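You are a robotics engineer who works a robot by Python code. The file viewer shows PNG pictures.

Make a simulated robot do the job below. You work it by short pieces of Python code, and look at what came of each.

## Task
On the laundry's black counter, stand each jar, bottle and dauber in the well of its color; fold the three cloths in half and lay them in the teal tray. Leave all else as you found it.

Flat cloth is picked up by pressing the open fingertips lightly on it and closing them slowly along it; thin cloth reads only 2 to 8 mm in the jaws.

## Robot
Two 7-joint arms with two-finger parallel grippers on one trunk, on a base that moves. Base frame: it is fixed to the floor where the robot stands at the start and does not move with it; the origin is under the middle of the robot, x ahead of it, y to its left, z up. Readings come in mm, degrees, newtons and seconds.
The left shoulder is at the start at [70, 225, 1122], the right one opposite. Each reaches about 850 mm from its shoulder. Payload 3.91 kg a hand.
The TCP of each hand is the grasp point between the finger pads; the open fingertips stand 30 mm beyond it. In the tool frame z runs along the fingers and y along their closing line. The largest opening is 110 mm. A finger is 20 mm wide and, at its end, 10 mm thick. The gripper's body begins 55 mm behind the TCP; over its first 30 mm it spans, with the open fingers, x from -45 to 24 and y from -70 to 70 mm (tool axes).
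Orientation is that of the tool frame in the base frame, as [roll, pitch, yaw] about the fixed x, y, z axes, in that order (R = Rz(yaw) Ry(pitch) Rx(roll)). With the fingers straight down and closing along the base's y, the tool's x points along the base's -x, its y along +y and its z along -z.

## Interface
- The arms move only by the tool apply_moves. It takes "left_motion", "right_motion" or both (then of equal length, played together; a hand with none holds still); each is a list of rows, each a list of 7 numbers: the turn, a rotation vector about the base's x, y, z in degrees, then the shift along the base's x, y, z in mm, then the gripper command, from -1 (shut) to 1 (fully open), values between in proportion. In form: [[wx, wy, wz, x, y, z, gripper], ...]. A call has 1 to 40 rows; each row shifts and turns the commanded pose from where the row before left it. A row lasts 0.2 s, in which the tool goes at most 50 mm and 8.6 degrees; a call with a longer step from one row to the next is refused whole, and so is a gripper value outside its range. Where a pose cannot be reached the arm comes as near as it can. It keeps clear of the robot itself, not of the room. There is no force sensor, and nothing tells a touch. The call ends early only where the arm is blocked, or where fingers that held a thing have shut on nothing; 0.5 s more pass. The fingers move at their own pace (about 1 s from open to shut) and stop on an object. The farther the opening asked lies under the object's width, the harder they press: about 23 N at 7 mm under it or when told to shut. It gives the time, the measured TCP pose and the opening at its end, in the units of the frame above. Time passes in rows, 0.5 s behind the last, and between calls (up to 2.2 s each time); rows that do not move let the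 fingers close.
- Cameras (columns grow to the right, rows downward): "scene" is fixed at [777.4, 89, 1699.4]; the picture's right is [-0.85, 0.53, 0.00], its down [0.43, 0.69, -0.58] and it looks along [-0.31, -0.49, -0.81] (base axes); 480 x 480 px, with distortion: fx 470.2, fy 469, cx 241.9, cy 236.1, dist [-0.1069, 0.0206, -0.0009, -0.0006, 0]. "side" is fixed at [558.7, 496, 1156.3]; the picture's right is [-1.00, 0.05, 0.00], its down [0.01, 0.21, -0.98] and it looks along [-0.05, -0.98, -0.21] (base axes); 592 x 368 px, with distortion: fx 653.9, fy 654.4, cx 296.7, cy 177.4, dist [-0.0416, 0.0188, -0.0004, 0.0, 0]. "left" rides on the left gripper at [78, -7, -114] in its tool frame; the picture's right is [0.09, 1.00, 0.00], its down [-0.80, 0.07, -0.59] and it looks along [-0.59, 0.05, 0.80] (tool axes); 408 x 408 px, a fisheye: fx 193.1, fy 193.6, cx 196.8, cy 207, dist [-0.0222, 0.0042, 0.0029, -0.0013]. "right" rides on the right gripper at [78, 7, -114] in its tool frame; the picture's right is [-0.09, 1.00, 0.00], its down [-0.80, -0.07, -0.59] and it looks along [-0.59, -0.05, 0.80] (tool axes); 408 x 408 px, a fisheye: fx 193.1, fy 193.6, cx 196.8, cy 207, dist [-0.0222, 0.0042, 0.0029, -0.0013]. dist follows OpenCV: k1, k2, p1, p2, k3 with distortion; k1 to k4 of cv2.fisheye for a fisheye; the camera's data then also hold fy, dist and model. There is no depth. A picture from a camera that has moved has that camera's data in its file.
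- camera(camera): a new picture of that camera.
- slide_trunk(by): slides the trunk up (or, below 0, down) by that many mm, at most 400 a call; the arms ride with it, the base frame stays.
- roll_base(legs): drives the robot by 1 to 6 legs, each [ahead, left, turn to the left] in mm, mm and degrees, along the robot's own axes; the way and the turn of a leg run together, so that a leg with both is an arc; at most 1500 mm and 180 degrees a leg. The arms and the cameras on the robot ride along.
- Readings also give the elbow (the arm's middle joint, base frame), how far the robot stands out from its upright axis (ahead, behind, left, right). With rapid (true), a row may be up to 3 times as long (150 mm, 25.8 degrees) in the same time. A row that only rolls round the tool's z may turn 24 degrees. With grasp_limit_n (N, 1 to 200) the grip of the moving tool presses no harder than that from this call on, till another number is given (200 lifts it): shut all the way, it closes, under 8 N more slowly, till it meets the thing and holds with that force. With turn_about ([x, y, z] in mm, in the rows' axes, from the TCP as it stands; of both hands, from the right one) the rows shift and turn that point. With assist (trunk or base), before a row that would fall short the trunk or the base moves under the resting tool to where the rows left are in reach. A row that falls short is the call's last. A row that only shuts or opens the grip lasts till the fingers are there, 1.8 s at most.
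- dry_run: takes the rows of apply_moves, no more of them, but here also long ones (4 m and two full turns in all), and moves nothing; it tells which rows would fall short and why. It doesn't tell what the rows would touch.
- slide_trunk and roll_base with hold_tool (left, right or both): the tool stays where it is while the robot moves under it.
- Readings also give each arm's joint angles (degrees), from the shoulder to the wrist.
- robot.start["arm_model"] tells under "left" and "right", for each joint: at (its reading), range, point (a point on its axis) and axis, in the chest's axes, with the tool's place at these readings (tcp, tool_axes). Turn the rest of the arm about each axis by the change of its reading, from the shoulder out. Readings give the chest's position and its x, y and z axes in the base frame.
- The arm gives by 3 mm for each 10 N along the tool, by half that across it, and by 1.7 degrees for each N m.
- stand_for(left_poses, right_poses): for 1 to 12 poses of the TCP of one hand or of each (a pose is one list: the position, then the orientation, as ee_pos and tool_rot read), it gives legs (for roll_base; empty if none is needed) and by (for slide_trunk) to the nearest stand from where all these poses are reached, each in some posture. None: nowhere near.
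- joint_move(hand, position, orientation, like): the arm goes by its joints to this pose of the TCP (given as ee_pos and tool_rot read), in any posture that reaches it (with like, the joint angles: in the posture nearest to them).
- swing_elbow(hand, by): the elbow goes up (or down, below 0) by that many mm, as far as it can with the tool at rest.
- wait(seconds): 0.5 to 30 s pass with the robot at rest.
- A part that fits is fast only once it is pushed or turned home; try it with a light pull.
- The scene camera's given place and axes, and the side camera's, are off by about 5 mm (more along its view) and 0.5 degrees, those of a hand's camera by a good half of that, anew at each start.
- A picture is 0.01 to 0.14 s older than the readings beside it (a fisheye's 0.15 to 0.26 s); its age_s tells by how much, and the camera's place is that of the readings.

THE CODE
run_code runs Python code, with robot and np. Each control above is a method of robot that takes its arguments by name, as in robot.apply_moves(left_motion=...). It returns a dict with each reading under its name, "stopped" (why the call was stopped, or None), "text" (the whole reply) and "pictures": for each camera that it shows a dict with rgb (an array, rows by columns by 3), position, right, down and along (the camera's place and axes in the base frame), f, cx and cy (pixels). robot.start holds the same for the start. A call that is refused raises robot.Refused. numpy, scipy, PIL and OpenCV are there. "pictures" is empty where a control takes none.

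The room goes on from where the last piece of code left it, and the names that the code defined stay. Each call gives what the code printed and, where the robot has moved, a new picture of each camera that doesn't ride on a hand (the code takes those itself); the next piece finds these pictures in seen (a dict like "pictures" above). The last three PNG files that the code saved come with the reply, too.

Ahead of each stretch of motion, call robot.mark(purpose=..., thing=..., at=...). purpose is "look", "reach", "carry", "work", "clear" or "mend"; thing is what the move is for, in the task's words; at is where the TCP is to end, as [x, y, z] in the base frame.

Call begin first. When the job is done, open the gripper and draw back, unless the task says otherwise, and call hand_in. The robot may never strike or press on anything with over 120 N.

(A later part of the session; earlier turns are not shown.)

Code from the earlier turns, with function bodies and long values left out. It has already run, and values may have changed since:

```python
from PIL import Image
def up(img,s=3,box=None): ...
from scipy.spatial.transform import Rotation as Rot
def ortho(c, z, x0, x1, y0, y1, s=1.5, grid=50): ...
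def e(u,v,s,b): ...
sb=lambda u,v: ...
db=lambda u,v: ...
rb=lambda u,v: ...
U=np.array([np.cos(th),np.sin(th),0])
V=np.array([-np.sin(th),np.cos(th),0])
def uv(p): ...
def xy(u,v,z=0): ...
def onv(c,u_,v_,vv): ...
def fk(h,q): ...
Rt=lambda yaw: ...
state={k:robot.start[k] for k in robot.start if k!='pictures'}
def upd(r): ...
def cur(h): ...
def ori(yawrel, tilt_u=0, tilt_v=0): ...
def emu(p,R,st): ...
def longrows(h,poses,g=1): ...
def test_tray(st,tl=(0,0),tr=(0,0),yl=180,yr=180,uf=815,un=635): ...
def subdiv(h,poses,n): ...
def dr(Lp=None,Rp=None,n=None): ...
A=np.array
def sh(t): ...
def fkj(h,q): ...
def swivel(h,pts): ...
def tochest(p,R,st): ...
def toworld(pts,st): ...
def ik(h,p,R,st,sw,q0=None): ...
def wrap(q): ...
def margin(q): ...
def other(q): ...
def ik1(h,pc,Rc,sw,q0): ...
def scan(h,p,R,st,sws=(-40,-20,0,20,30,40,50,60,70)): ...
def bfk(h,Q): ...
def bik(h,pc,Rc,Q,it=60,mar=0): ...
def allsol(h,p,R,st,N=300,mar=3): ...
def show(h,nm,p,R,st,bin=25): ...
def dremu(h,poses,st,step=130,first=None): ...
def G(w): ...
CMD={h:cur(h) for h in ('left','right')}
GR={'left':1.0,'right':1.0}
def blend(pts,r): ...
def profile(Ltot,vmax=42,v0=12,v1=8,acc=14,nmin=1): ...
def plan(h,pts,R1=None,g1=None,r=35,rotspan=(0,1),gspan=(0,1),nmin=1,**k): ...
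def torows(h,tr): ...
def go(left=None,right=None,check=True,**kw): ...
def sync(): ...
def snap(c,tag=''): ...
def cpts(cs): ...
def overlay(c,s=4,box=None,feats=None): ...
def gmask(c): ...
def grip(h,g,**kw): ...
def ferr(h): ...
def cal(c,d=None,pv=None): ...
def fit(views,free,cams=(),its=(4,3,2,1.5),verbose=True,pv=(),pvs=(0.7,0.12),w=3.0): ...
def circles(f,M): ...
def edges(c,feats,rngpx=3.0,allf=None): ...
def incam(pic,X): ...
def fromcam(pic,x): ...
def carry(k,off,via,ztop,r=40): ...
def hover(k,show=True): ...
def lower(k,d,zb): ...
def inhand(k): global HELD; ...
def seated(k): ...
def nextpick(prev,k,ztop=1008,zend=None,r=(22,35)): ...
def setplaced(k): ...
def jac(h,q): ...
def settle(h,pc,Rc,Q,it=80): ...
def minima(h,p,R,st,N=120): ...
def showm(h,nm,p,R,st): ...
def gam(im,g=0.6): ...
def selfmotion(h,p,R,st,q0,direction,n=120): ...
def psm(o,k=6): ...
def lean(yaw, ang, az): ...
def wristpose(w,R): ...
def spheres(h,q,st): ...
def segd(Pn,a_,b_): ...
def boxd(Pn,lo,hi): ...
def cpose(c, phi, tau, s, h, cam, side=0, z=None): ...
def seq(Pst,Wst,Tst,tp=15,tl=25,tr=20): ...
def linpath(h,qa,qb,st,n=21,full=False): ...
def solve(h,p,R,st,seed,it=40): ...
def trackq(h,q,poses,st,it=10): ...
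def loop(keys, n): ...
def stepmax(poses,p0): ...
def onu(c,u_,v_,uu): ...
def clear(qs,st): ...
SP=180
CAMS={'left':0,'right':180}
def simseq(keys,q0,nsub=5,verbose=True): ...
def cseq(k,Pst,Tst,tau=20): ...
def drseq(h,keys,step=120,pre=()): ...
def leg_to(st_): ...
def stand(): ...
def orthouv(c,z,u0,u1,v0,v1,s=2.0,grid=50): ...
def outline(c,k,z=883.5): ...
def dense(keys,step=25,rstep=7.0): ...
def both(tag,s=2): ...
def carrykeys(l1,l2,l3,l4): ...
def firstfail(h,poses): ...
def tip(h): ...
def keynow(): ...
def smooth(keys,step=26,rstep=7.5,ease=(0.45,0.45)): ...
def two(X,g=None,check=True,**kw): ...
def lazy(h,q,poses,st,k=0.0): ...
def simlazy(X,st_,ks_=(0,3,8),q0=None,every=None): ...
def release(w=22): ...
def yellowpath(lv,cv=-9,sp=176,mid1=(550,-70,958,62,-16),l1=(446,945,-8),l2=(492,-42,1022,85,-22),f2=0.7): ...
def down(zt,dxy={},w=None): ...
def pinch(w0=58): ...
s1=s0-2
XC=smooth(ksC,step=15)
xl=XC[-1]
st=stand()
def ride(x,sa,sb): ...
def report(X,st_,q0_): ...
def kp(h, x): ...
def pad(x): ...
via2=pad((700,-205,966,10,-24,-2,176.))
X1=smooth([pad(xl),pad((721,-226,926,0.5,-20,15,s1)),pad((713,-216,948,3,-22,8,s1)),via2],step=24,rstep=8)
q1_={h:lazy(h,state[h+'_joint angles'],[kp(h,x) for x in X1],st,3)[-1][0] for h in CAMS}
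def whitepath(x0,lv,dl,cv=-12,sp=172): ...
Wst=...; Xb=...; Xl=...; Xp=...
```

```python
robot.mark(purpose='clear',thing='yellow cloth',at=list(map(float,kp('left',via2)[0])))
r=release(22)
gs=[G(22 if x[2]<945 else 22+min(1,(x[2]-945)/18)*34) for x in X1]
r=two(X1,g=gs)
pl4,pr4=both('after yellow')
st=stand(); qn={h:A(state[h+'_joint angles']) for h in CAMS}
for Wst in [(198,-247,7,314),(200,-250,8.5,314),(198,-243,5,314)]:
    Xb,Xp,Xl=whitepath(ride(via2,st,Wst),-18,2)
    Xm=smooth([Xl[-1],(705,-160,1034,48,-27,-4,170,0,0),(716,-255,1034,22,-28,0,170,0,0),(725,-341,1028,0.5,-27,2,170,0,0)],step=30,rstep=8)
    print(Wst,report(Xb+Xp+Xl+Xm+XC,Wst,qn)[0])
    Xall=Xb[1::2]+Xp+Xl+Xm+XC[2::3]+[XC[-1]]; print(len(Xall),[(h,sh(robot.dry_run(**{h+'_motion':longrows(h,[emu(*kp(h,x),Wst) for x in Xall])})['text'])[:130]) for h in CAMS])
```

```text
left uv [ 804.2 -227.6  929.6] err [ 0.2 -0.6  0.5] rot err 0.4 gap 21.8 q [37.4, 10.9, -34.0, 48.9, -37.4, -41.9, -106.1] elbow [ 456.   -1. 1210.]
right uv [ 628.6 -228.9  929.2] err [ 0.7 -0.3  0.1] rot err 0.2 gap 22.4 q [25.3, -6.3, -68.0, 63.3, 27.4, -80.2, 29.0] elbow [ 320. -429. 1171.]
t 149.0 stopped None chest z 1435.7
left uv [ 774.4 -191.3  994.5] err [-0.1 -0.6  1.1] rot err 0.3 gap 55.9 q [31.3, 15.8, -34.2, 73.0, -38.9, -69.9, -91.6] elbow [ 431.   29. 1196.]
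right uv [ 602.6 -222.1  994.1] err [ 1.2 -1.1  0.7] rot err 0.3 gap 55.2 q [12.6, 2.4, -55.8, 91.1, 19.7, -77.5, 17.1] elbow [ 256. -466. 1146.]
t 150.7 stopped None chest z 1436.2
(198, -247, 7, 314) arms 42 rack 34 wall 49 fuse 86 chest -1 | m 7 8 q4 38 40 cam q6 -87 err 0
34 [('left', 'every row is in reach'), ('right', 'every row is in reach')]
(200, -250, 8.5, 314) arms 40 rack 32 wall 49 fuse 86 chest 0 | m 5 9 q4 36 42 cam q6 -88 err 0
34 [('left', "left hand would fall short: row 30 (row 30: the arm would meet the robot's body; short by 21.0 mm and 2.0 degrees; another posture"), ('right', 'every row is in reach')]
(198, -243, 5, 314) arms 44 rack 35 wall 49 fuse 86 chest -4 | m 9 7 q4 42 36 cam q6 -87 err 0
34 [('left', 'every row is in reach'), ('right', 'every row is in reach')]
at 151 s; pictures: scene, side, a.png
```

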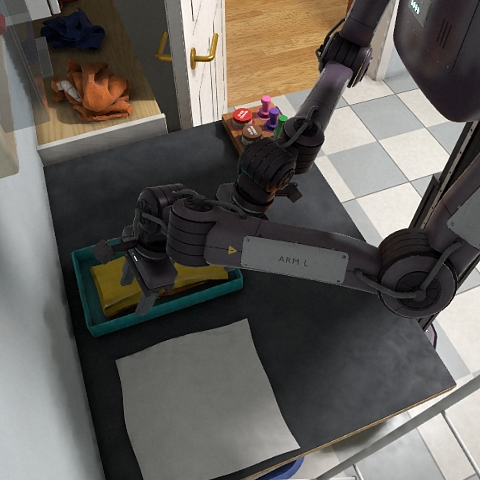

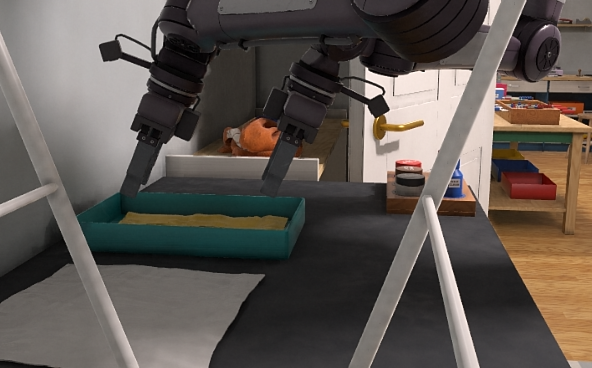

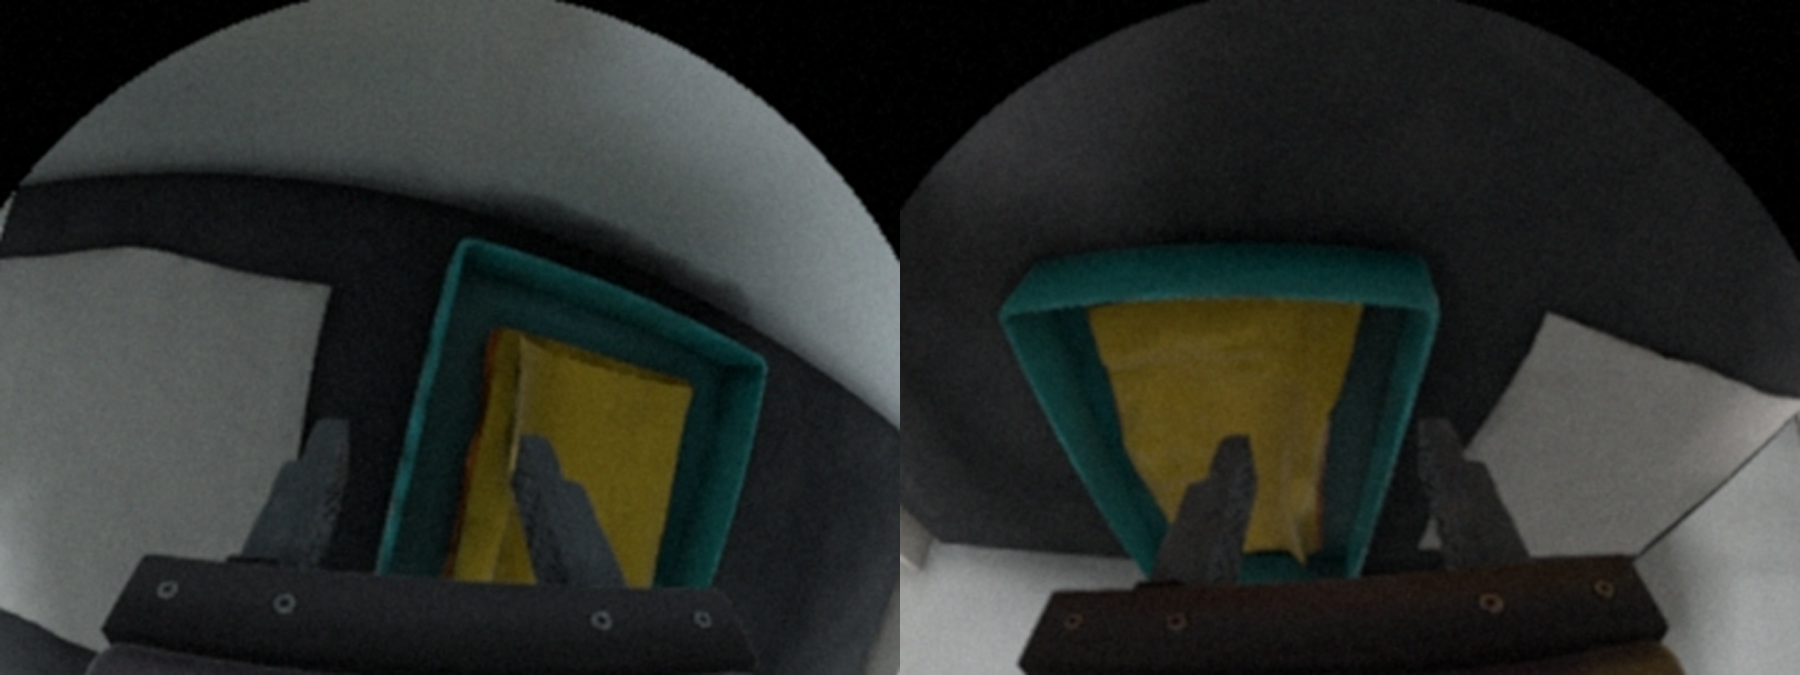

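```python
print(stand())
```

```text
(np.float64(154.44604370462906), np.float64(-224.35228900991362), -10.0, 314.60000000000014)
at 151 s; pictures: none, as the robot has not moved
```

```python
pl4,pr4=both('y_check')
sc=snap('scene','y_check'); sd=snap('side','y_check')
Image.fromarray(np.hstack([orthouv(pl4,893,570,890,-380,-170,2.5),orthouv(pr4,893,570,890,-380,-170,2.5)])).save('b.png')
Image.fromarray(np.hstack([up(sc['rgb'],2,(0,0,480,480))])).save('c.png')
```

```text
at 151 s; pictures: a.png, b.png, c.png
```

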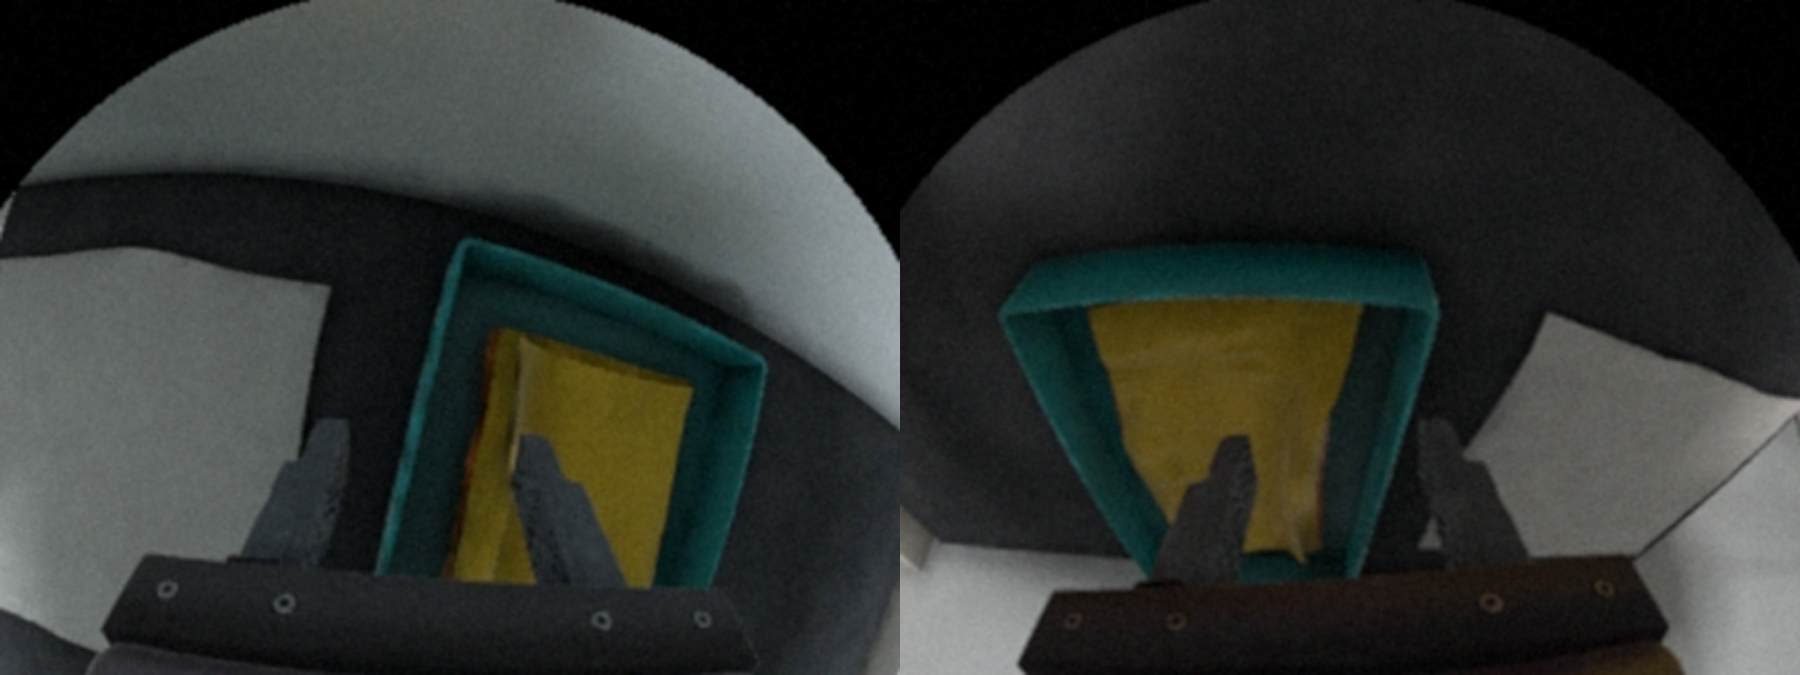

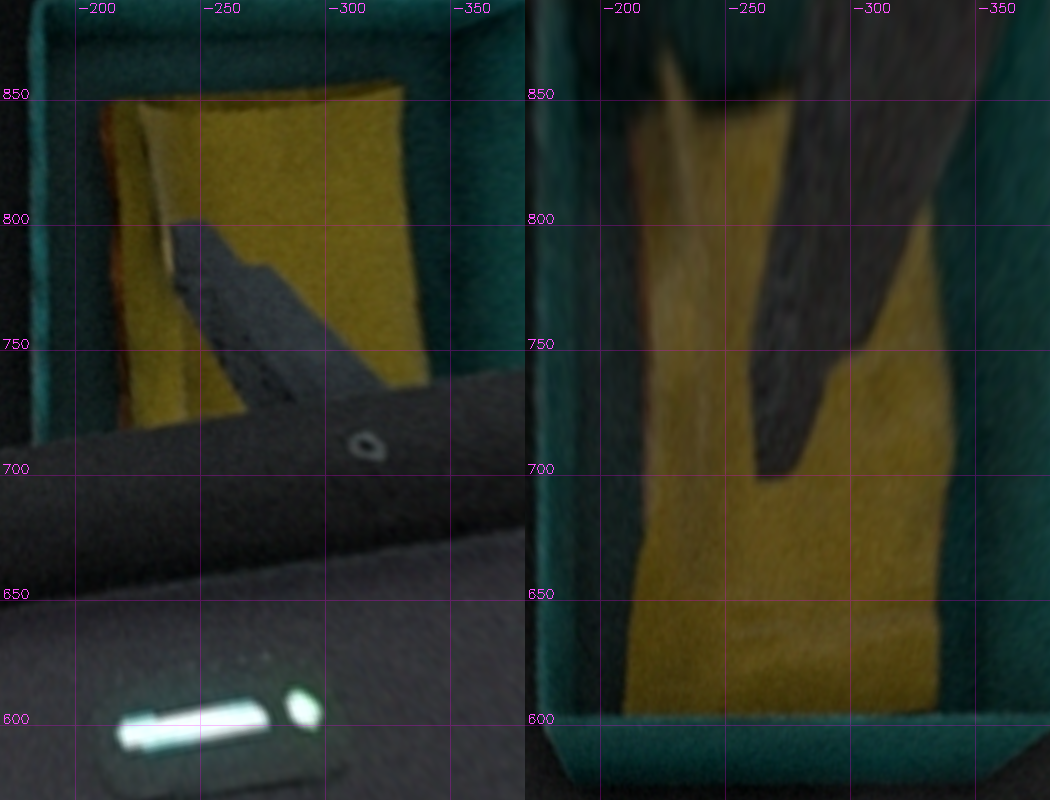

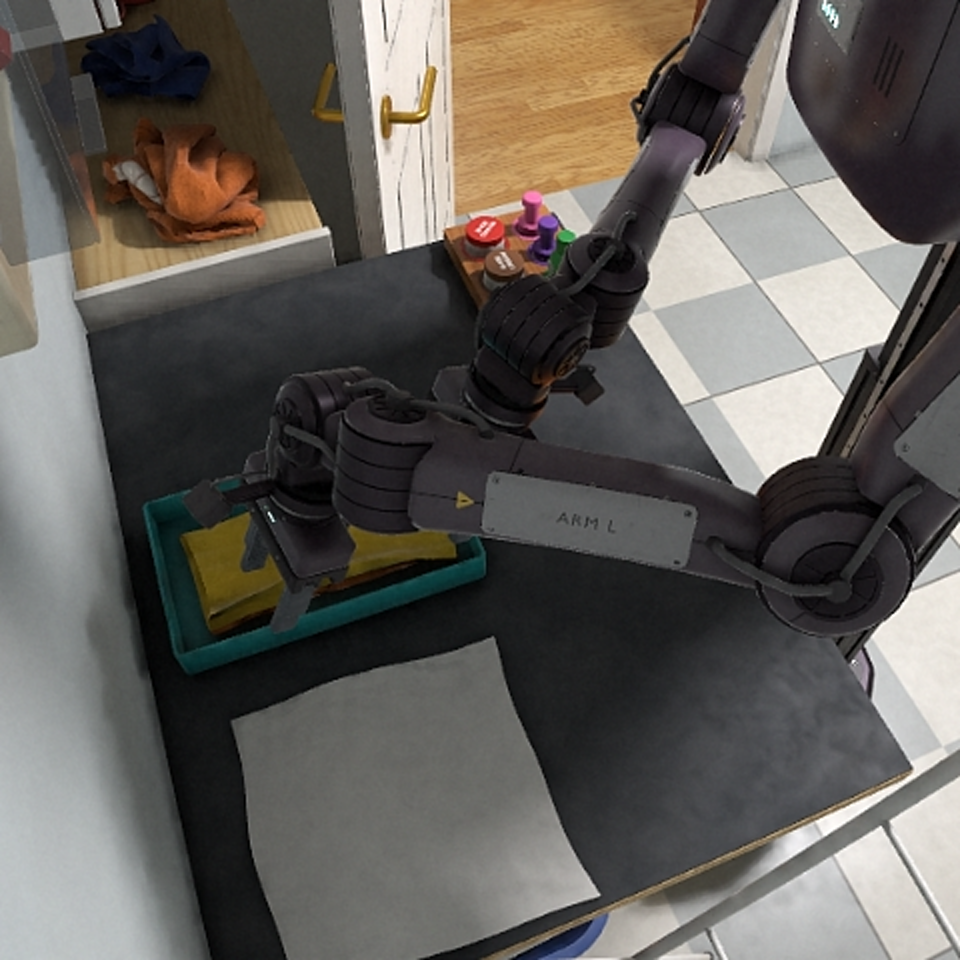

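```python
Image.fromarray(up(sc['rgb'],9,(60,235,190,345))).save('a.png')
Image.fromarray(up(pl4['rgb'],9,(190,110,320,240))).save('b.png')
Image.fromarray(up(pr4['rgb'],9,(90,110,220,240))).save('c.png')
print(uv(pl4['position']),uv(pr4['position']),uv(sc['position']))
```

```text
[ 797.2 -175.7 1130.6] [ 486.1 -231.7 1066.4] [ 746.1  235.7 1699.4]
at 151 s; pictures: a.png, b.png, c.png
```

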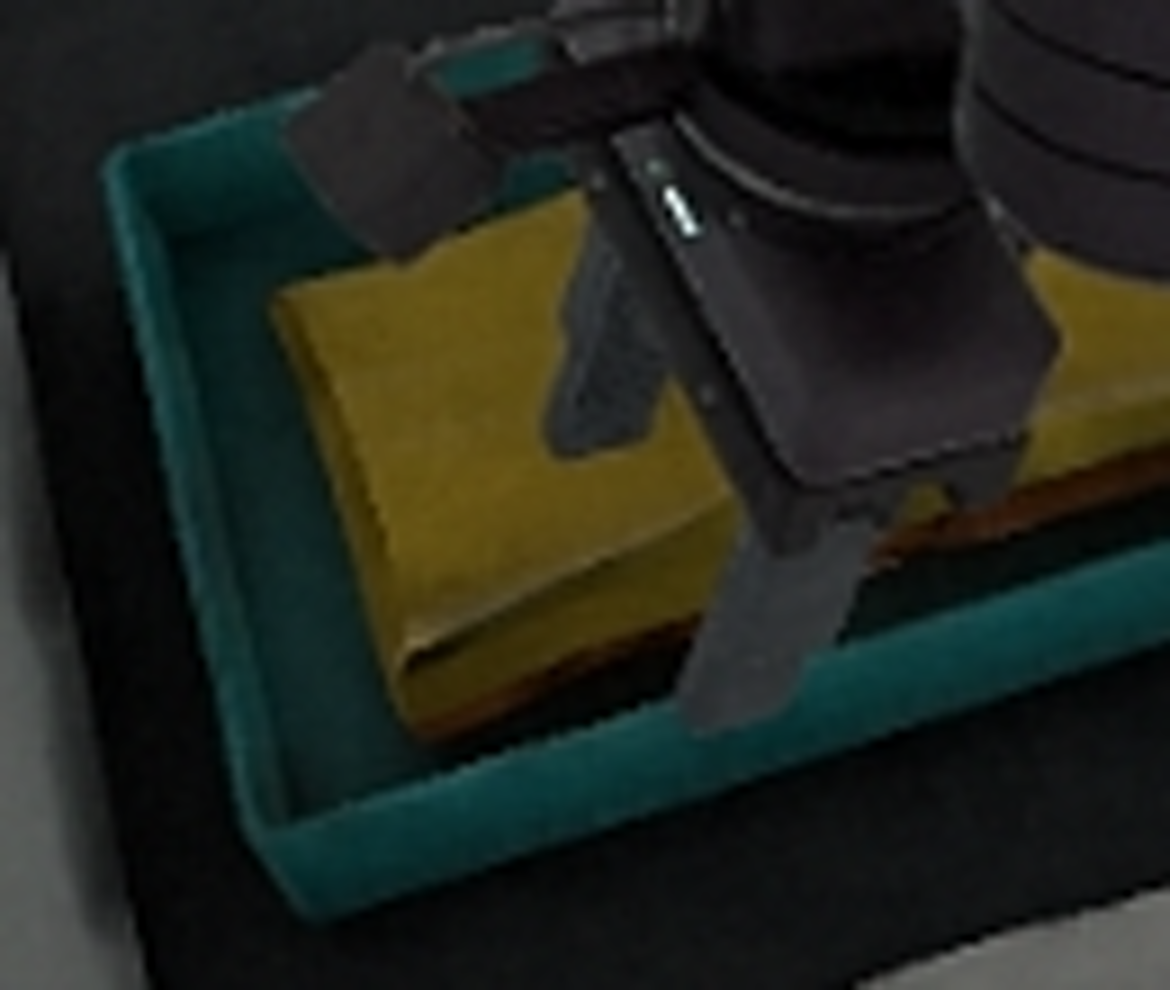

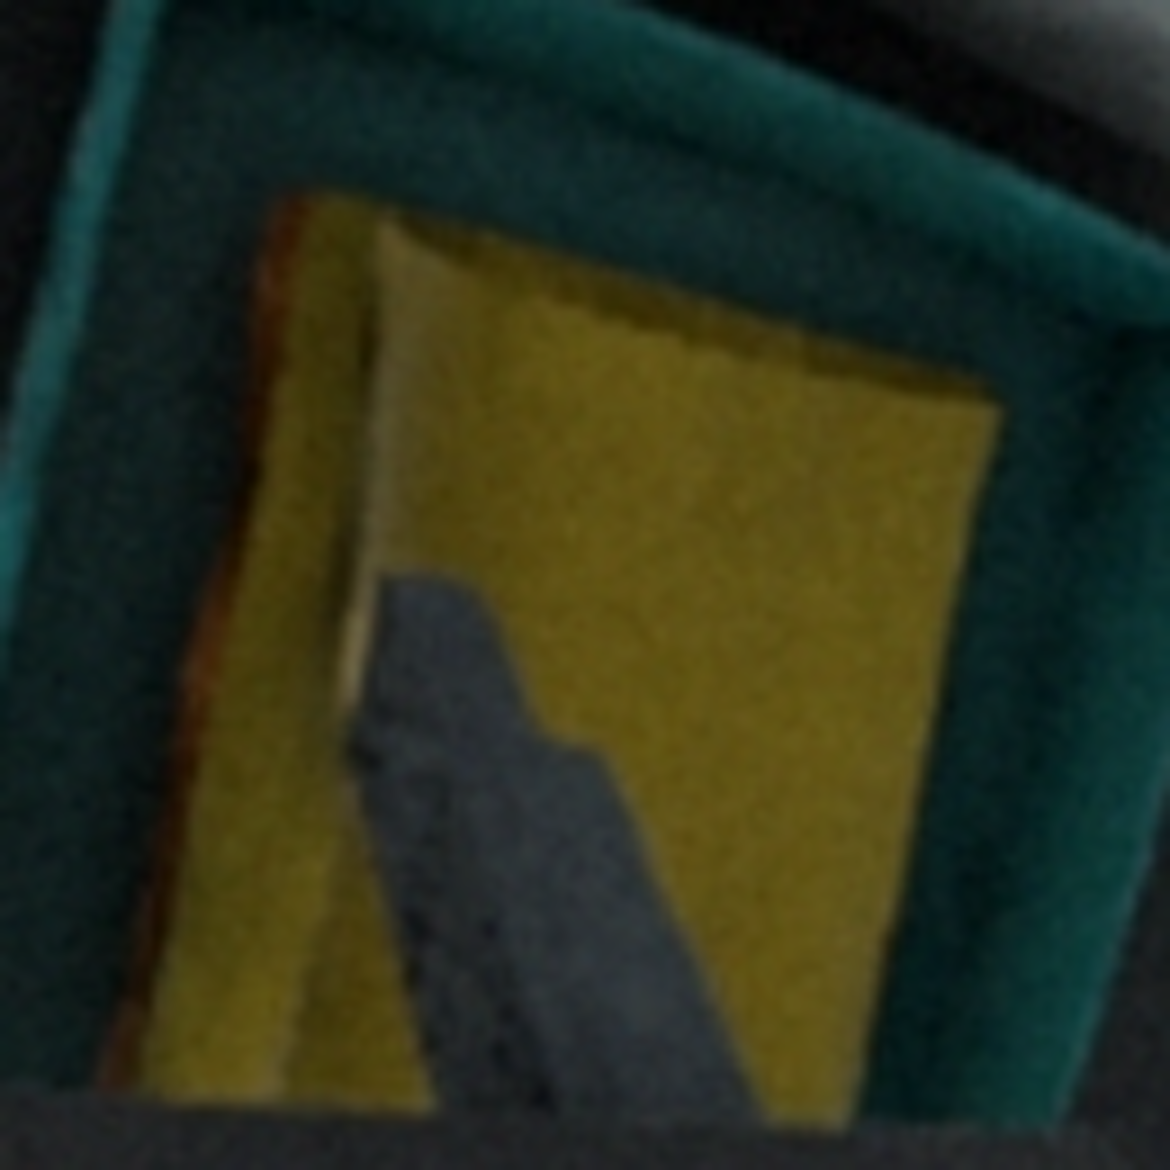

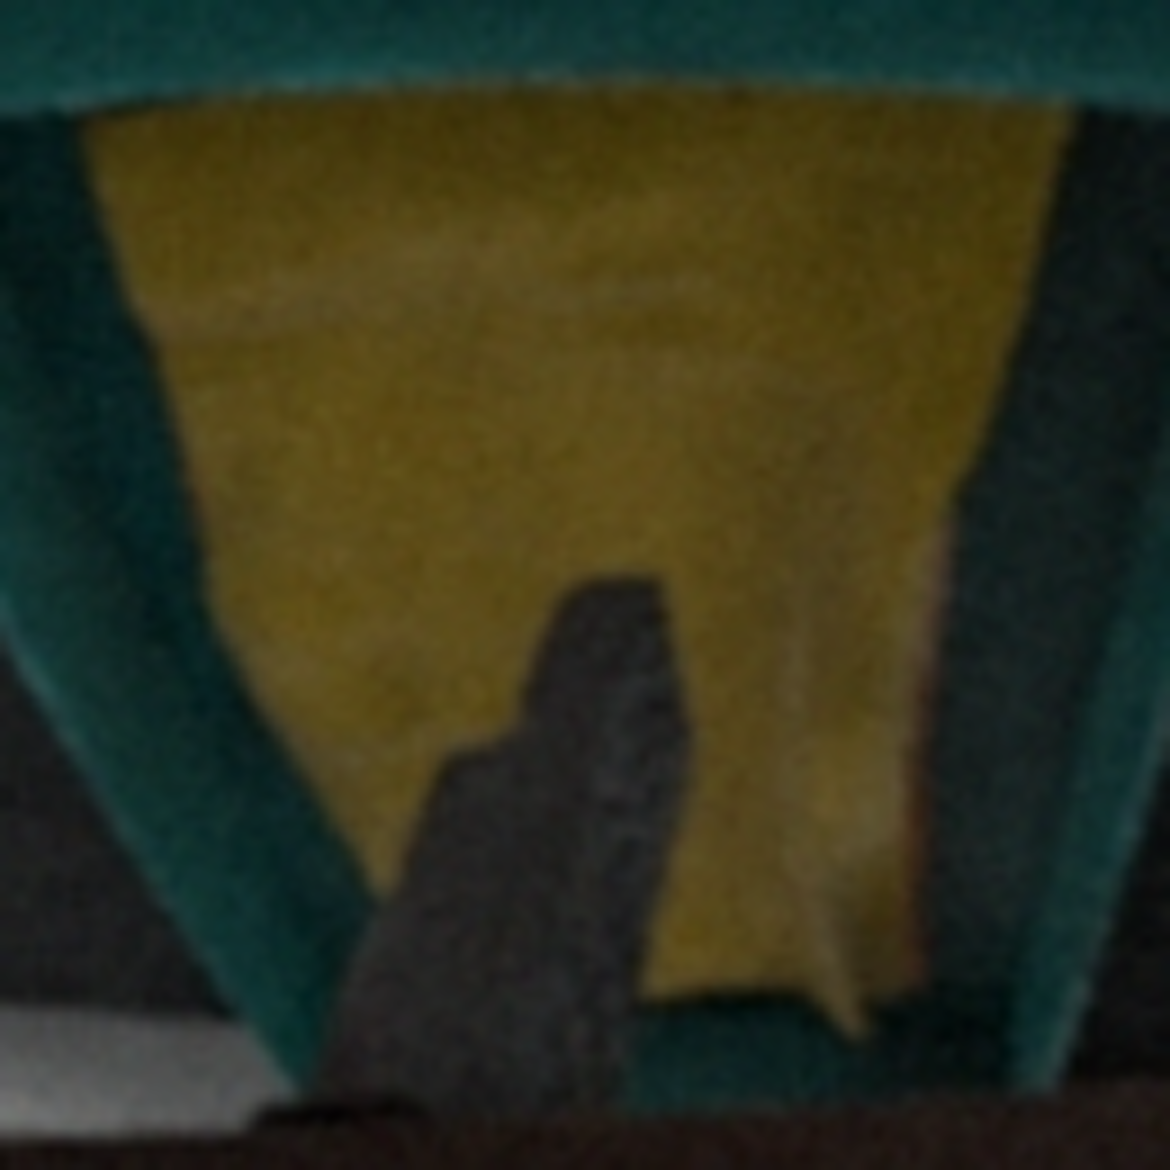

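```python
st0=stand(); q0={h:A(state[h+'_joint angles']) for h in CAMS}
print(keynow(), via2)
for stn in [(198,-245,6,314),(196,-245,5,314)]:
    for f in (0,.33,.66,1):
        s_=tuple(A(st0)*(1-f)+A(stn)*f); print(np.round(s_),{k:int(v) for k,v in clear(q0,s_).items()})
    x0=ride(via2,st0,stn); print(np.round(x0))
    Xb,Xp,Xl=whitepath(x0,-18,2)
    Xc=smooth([Xl[-1],pad((705,-160,1036,48,-27,-4,170)),pad((716,-255,1038,22,-28,0,170)),pad((725,-341,1036,.5,-27,2,170))],step=35)
    Xd=smooth([Xc[-1]]+[pad(x+(170,)) for x in [(722,-343,1005,.5,-25,3),(723,-327,987,.5,-24,5),(724,-299,964,.5,-22,8),(725,-268,937,.5,-21,12),(726,-236,907,.5,-20,16)]],step=15)
    Xall=Xb+Xp+Xl+Xc+Xd
    print(report(Xall,stn,q0)[0]); print(len(Xb),len(Xl),len(Xc),len(Xd))
print(np.round(A(Xb)))
```

```text
[np.float64(700.0), np.float64(-204.99999999999997), np.float64(966.0), np.float64(10.000000000000004), np.float64(176.0)] [ 700. -205.  966.   10.  -24.   -2.  176.    0.    0.]
[ 154. -224.  -10.  315.] {'arms': 67, 'rack': 97, 'wall': 90, 'fuse': 132, 'door': 316, 'chest': 44, 'bott': 132}
[ 169. -231.   -5.  314.] {'arms': 67, 'rack': 77, 'wall': 82, 'fuse': 126, 'door': 296, 'chest': 44, 'bott': 120}
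[ 183. -238.    1.  314.] {'arms': 67, 'rack': 58, 'wall': 80, 'fuse': 124, 'door': 281, 'chest': 44, 'bott': 115}
[ 198. -245.    6.  314.] {'arms': 67, 'rack': 41, 'wall': 83, 'fuse': 133, 'door': 271, 'chest': 44, 'bott': 115}
[717. -76. 966.  26. -23.  -9. 176.   0.   0.]
arms 40 rack 34 wall 52 fuse 81 chest -3 | m 8 8 q4 43 38 cam q6 -88 err 0
10 8 12 14
[ 154. -224.  -10.  315.] {'arms': 67, 'rack': 97, 'wall': 90, 'fuse': 132, 'door': 316, 'chest': 44, 'bott': 132}
[ 168. -231.   -5.  314.] {'arms': 67, 'rack': 78, 'wall': 82, 'fuse': 126, 'door': 297, 'chest': 44, 'bott': 120}
[ 182. -238.   -0.  314.] {'arms': 67, 'rack': 61, 'wall': 79, 'fuse': 124, 'door': 282, 'chest': 44, 'bott': 115}
[ 196. -245.    5.  314.] {'arms': 67, 'rack': 45, 'wall': 82, 'fuse': 130, 'door': 271, 'chest': 44, 'bott': 115}
[718. -85. 966.  25. -23.  -8. 176.   0.   0.]
arms 40 rack 37 wall 52 fuse 81 chest -4 | m 9 7 q4 44 35 cam q6 -88 err 0
10 8 12 14
[[718. -78. 966.  29. -22.  -9. 176.   0.   0.]
 [718. -67. 964.  35. -21. -10. 175.   0.   1.]
 [719. -54. 961.  43. -19. -11. 174.   0.   1.]
 [719. -42. 956.  50. -17. -12. 173.   0.   1.]
 [720. -32. 950.  58. -14. -13. 172.   0.   2.]
 [721. -24. 943.  66. -11. -14. 172.   0.   2.]
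 [722. -19. 935.  74.  -8. -16. 172.   0.   2.]
 [724. -15. 924.  81.  -5. -17. 172.   0.   2.]
 [725. -13. 913.  87.  -2. -18. 172.   0.   2.]
 [726. -12. 906.  90.   0. -18. 172.   0.   2.]]
at 151 s; pictures: none, as the robot has not moved
```

```python
robot.mark(purpose='reach',thing='white cloth',at=[float(x) for x in xy(726,-12,912)])
st0=stand()
lg=leg_to((198,-245,5.5,314)); print(lg)
r=upd(robot.roll_base(legs=[lg])); print(r['stopped'], r['text'][:400]); sync(); st=stand(); print(st, keynow())
print(uv(r['left_elbow']),uv(r['right_elbow']))
```

```text
[44.46647283382899, -18.979694812664544, 15.5]
None clock: 152.6
left_ee_pos: [764.0, -197.2, 994.5]
left_tool_rot: [177.8, -23.7, 15.0]
left_finger_gap: 55.9
left_joint angles: [31.3, 15.8, -34.2, 73.0, -38.9, -69.9, -91.6]
left_elbow: [406.0, -4.0, 1196.0]
right_ee_pos: [594.6, -240.6, 994.0]
right_tool_rot: [-177.6, 23.7, -165.2]
right_finger_gap: 55.2
right_joint angles: [12.6, 2.5, -55.9, 91.2, 19.8, -77.6, 17.2]
right_elbow: [268.0, -511.0, 1
(np.float64(195.11899951731877), np.float64(-246.49840978667706), 5.6, 314.60000000000014) [np.float64(719.95172543769), np.float64(-81.08181518139791), np.float64(966.8022938728748), np.float64(25.418079405664862), np.float64(174.87574875953183)]
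[ 399.3   73.5 1196. ] [ 360.6 -450.5 1146. ]
at 153 s; pictures: scene, side
```

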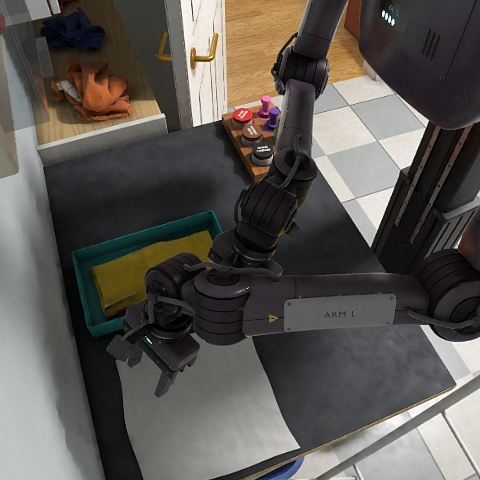

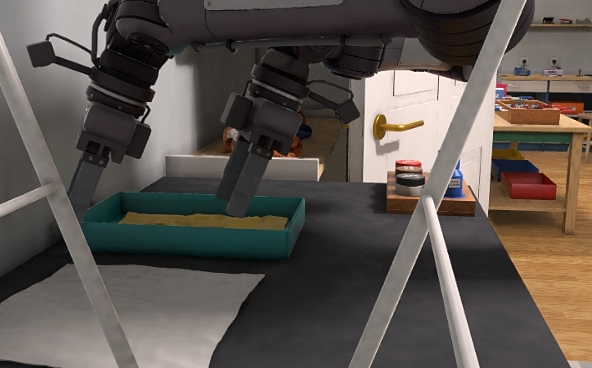

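```python
Image.fromarray(up(seen['scene']['rgb'],7,(60,200,230,345))).save('a.png')
x0=ride(via2,st0,st); print(np.round(x0,1))
for h in CAMS: print(h,kp(h,x0)[0]-CMD[h][0],np.degrees((kp(h,x0)[1]*CMD[h][1].inv()).magnitude()))
Xb,Xp,Xl=whitepath(x0,-18,2)
Xc=smooth([Xl[-1],pad((705,-160,1036,48,-27,-4,170)),pad((716,-255,1038,22,-28,0,170)),pad((725,-341,1036,.5,-27,2,170))],step=35)
Xd=smooth([Xc[-1]]+[pad(x+(170,)) for x in [(722,-343,1005,.5,-25,3),(723,-327,987,.5,-24,5),(724,-299,964,.5,-22,8),(725,-268,937,.5,-21,12),(726,-236,907,.5,-20,16)]],step=15)
q0={h:A(state[h+'_joint angles']) for h in CAMS}
Xall=Xb+Xp+Xl+Xc+Xd
print(report(Xall,st,q0)[0])
Xs=Xb[1::2]+Xp+Xl[1::2]+Xc[1::2]+Xd[1::2]
for h in CAMS: print(h,len(Xs),firstfail(h,[kp(h,x) for x in Xs]))
```

```text
[715.4 -81.1 966.   25.6 -22.6  -8.4 176.    0.    0. ]
left [-4.2  1.2 -1.1] 0.3058221022233717
right [-5.1  0.3 -0.6] 0.42833626637942673
arms 40 rack 36 wall 52 fuse 81 chest -3 | m 9 7 q4 42 35 cam q6 -88 err 0
left 24 (None, 'ok')
right 24 (None, 'ok')
at 153 s; pictures: scene, side, a.png
```

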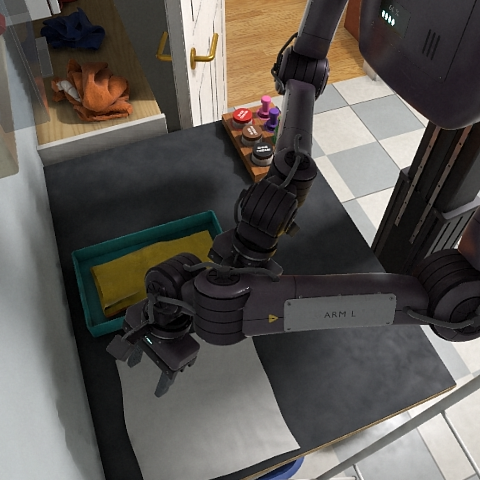

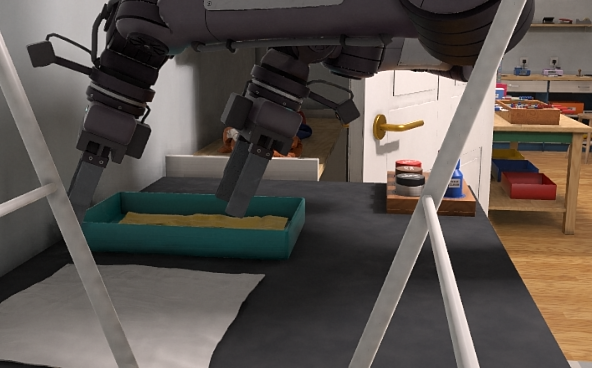

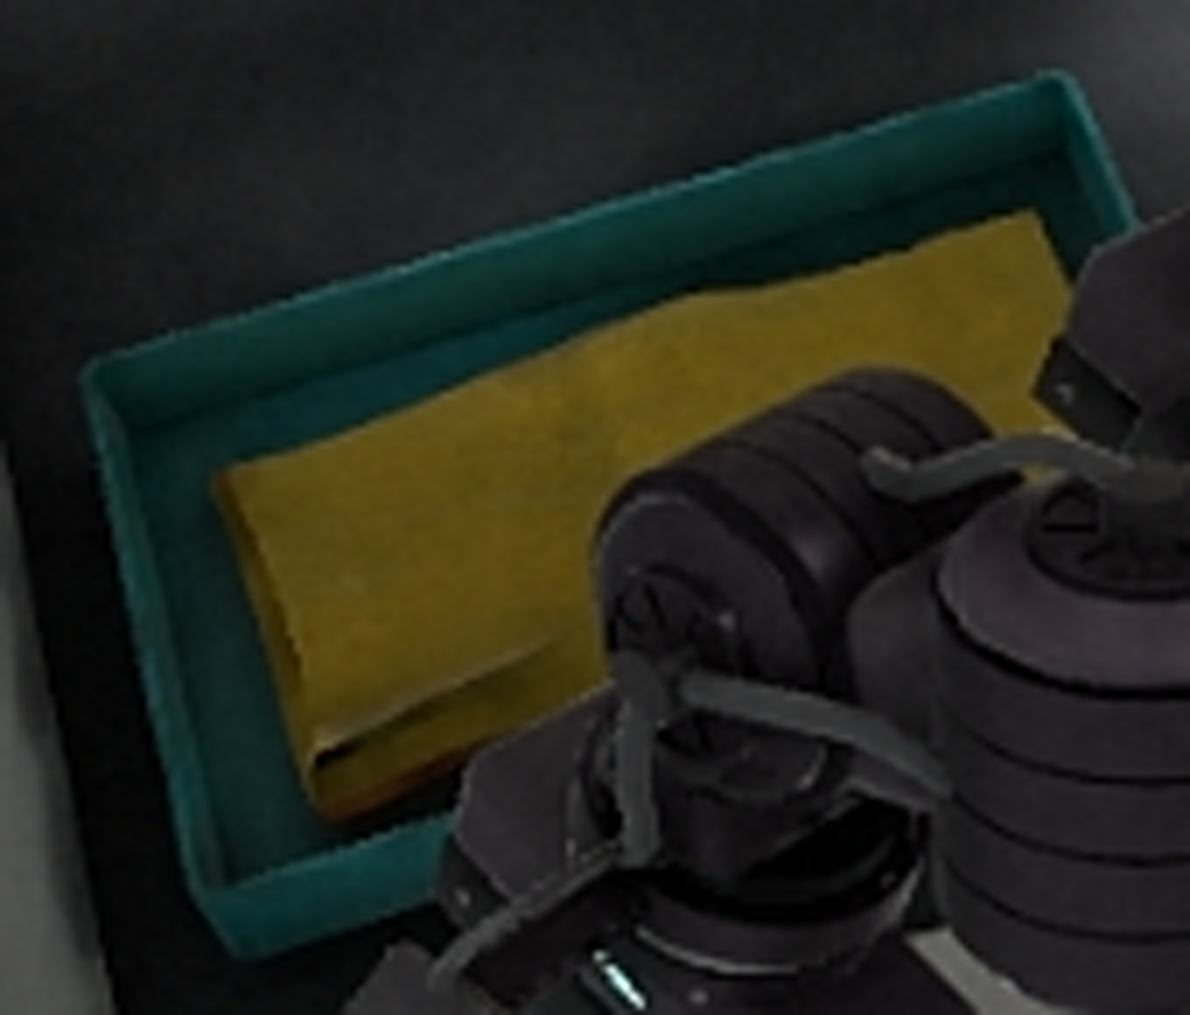

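```python
k_=keynow(); x0[:3]=k_[:3]; x0[6]=175
Xb,Xp,Xl=whitepath(x0,-18,2)
robot.mark(purpose='reach',thing='white cloth',at=[float(x) for x in xy(726,-12,912)])
r=two(Xb,g=list(np.linspace(GR['left'],G(50),len(Xb))))
pl4,pr4=both('w_above')
Image.fromarray(np.hstack([orthouv(pl4,883,570,890,-160,160,2.2),orthouv(pr4,883,570,890,-160,160,2.2)])).save('b.png')
print(uv(tip('left')),uv(tip('right')))
```

```text
left uv [725.9  65.9 934.7] err [-0.1  0.2 -0.1] rot err 0.1 gap 49.9 q [24.0, 12.1, -16.8, 64.8, -22.3, -86.3, -62.6] elbow [ 372.   57. 1175.]
right uv [ 725.1 -107.2  934.6] err [-0.9  0.2  0.1] rot err 0.1 gap 49.3 q [36.0, -11.5, -23.6, 41.0, -44.9, -60.5, -15.7] elbow [ 464. -376. 1211.]
t 156.6 stopped None chest z 1436.2
[726.  74. 906.] [726. -98. 906.]
at 157 s; pictures: scene, side, a.png, b.png
```

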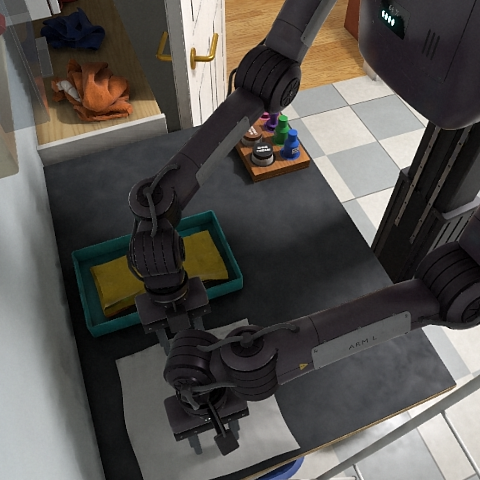

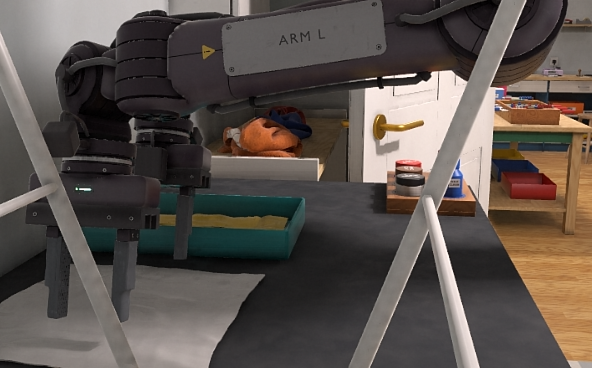

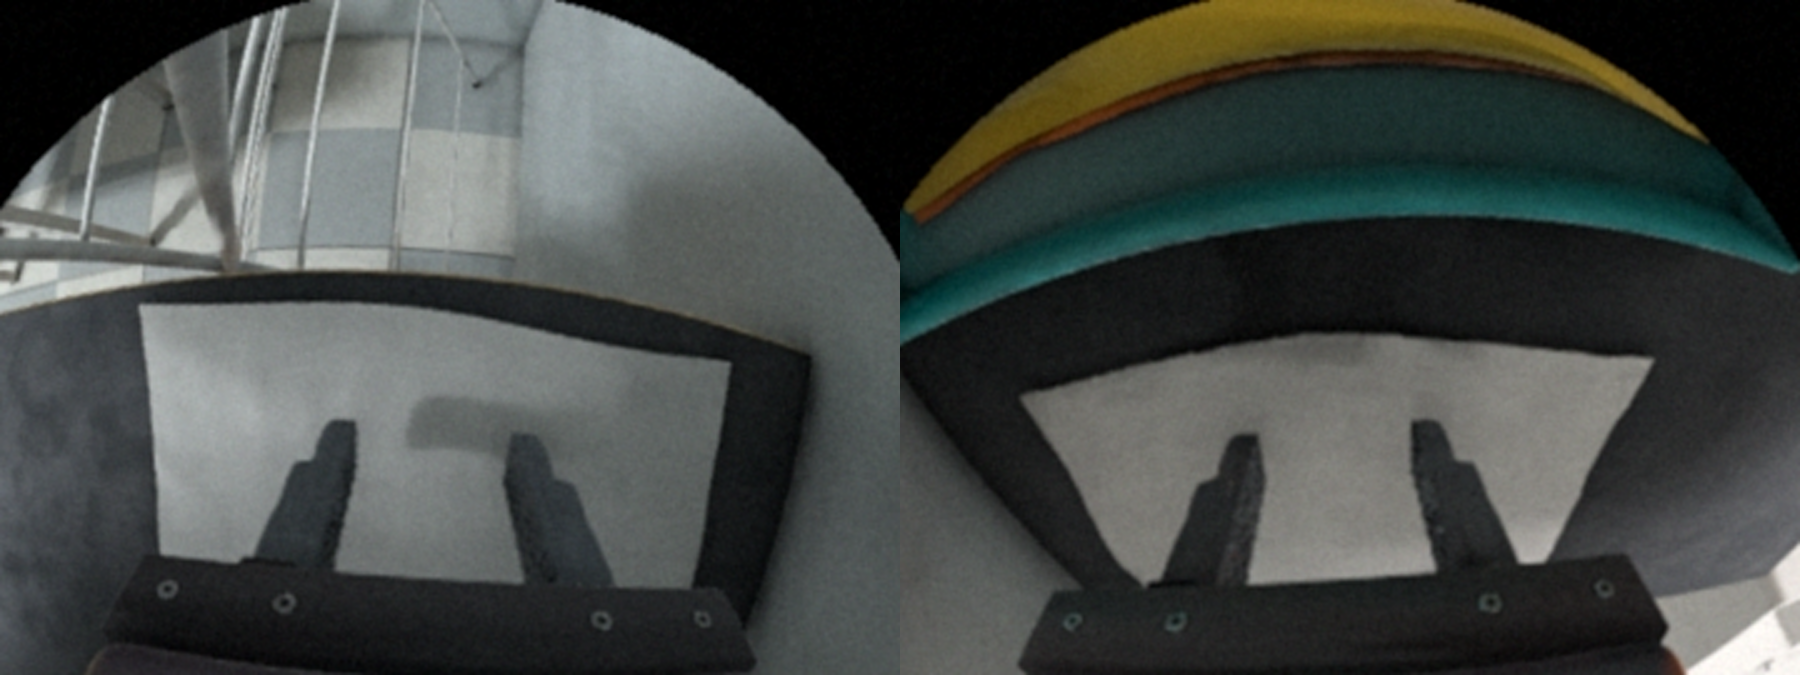

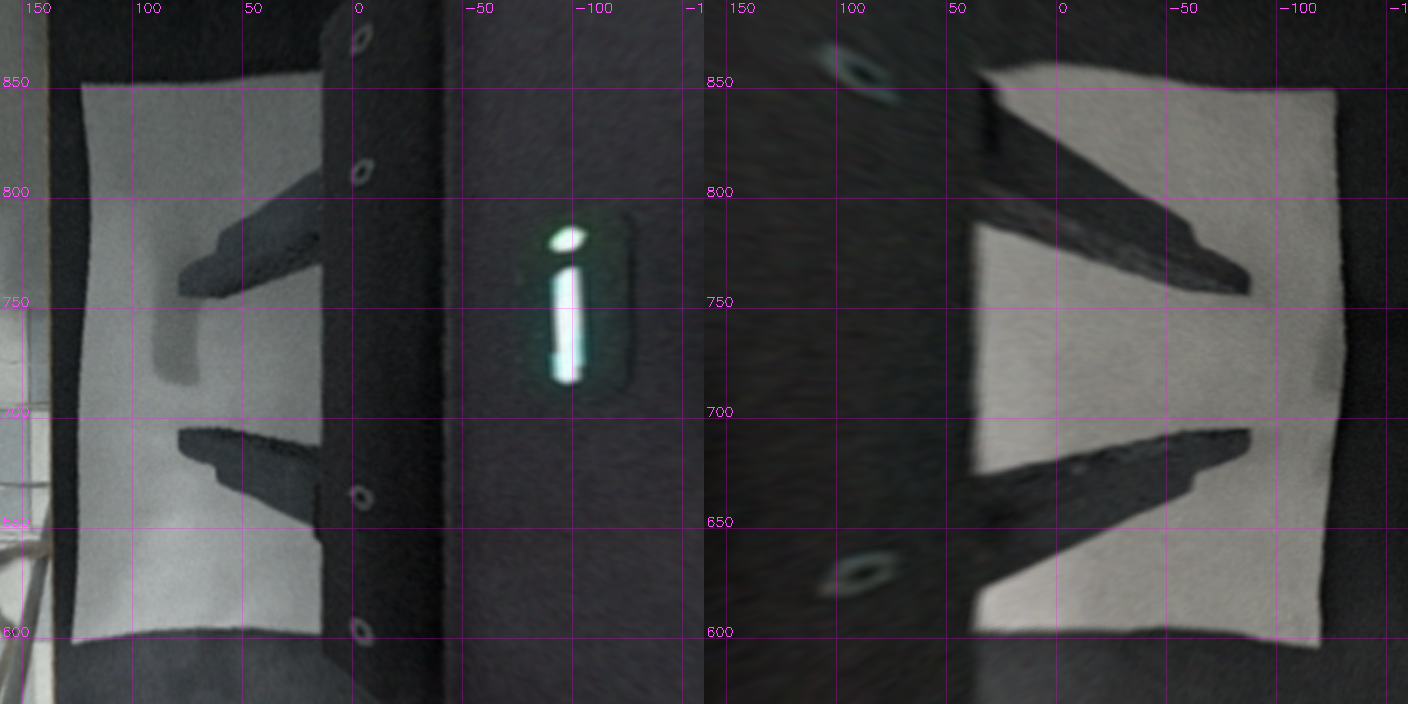

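```python
def down2(zt,dxy={},w=None):
    trs={}
    for h in CAMS:
        p,R=CMD[h]; d=np.r_[dxy.get(h,np.zeros(3))[:2],zt[h]-tip(h)[2]]
        trs[h]=[(p+d*np.array([fx,fx,fz]),R,GR[h] if w is None else G(w)) for fx,fz in ((.6,.3),(1,.62),(1,.85),(1,1))]
    return go(**trs)
robot.mark(purpose='reach',thing='white cloth',at=[float(x) for x in xy(726,-17,911.5)])
r=down2({'left':882.6,'right':882.9},{'left':1.0*U+4*V,'right':-1.0*U+4*V})
print([ferr(h) for h in CAMS])
pl5,pr5=both('w_down')
```

```text
left uv [726.9  69.7 912.9] err [-0.1 -0.   1.5] rot err 0.2 gap 49.9 q [25.4, 12.5, -19.1, 59.6, -21.1, -81.9, -62.4] elbow [ 379.   59. 1179.]
right uv [ 724.7 -103.1  913. ] err [-0.3  0.2  1.6] rot err 0.2 gap 49.5 q [38.1, -12.6, -25.5, 33.7, -40.0, -55.7, -19.6] elbow [ 471. -369. 1219.]
t 157.7 stopped None chest z 1436.4
[array([-0.1, -0. ,  1.5]), array([-0.3,  0.2,  1.6])]
at 158 s; pictures: scene, side, a.png
```

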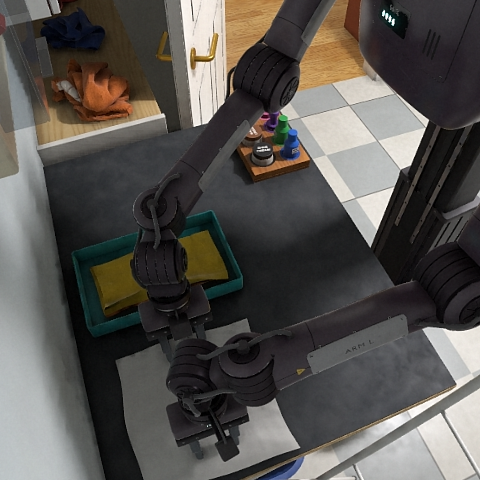

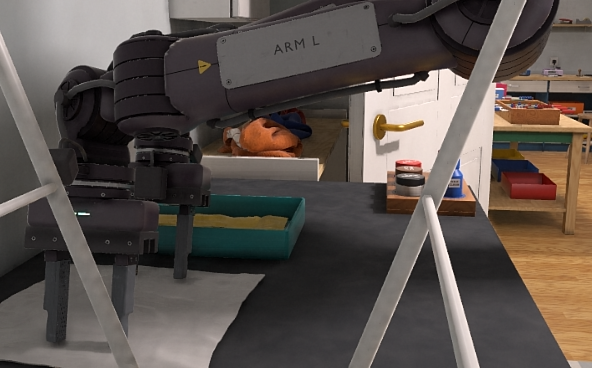

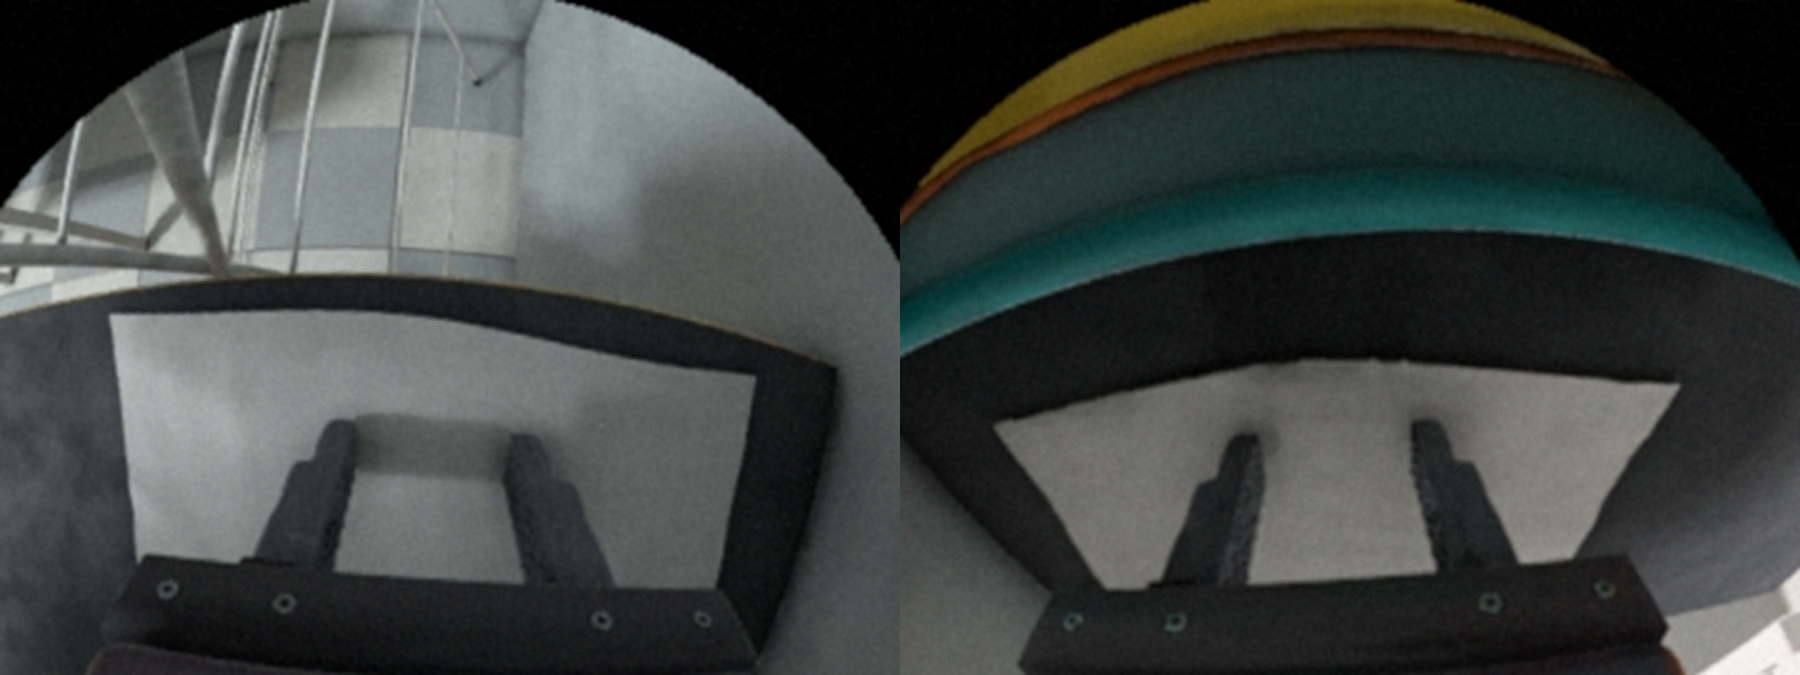

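```python
robot.mark(purpose='work',thing='white cloth',at=[float(x) for x in xy(726,-17,911.2)])
r=pinch(50)
pl6,pr6=both('w_pinch')
Image.fromarray(np.hstack([orthouv(pl6,883,570,890,-160,160,2.2),orthouv(pr6,883,570,890,-160,160,2.2)])).save('b.png')
```

```text
left uv [725.6  69.5 912.8] err [-1.4  0.1  1.6] rot err 0.3 gap 2.1 q [25.4, 12.3, -18.6, 59.6, -21.3, -82.1, -62.5] elbow [ 378.   58. 1179.]
right uv [ 724.9 -102.1  913.7] err [0.1 1.2 2.5] rot err 0.2 gap 6.8 q [38.5, -12.9, -25.3, 33.1, -39.9, -55.9, -19.6] elbow [ 472. -367. 1220.]
t 168.0 stopped None chest z 1436.3
at 168 s; pictures: scene, side, a.png, b.png
```

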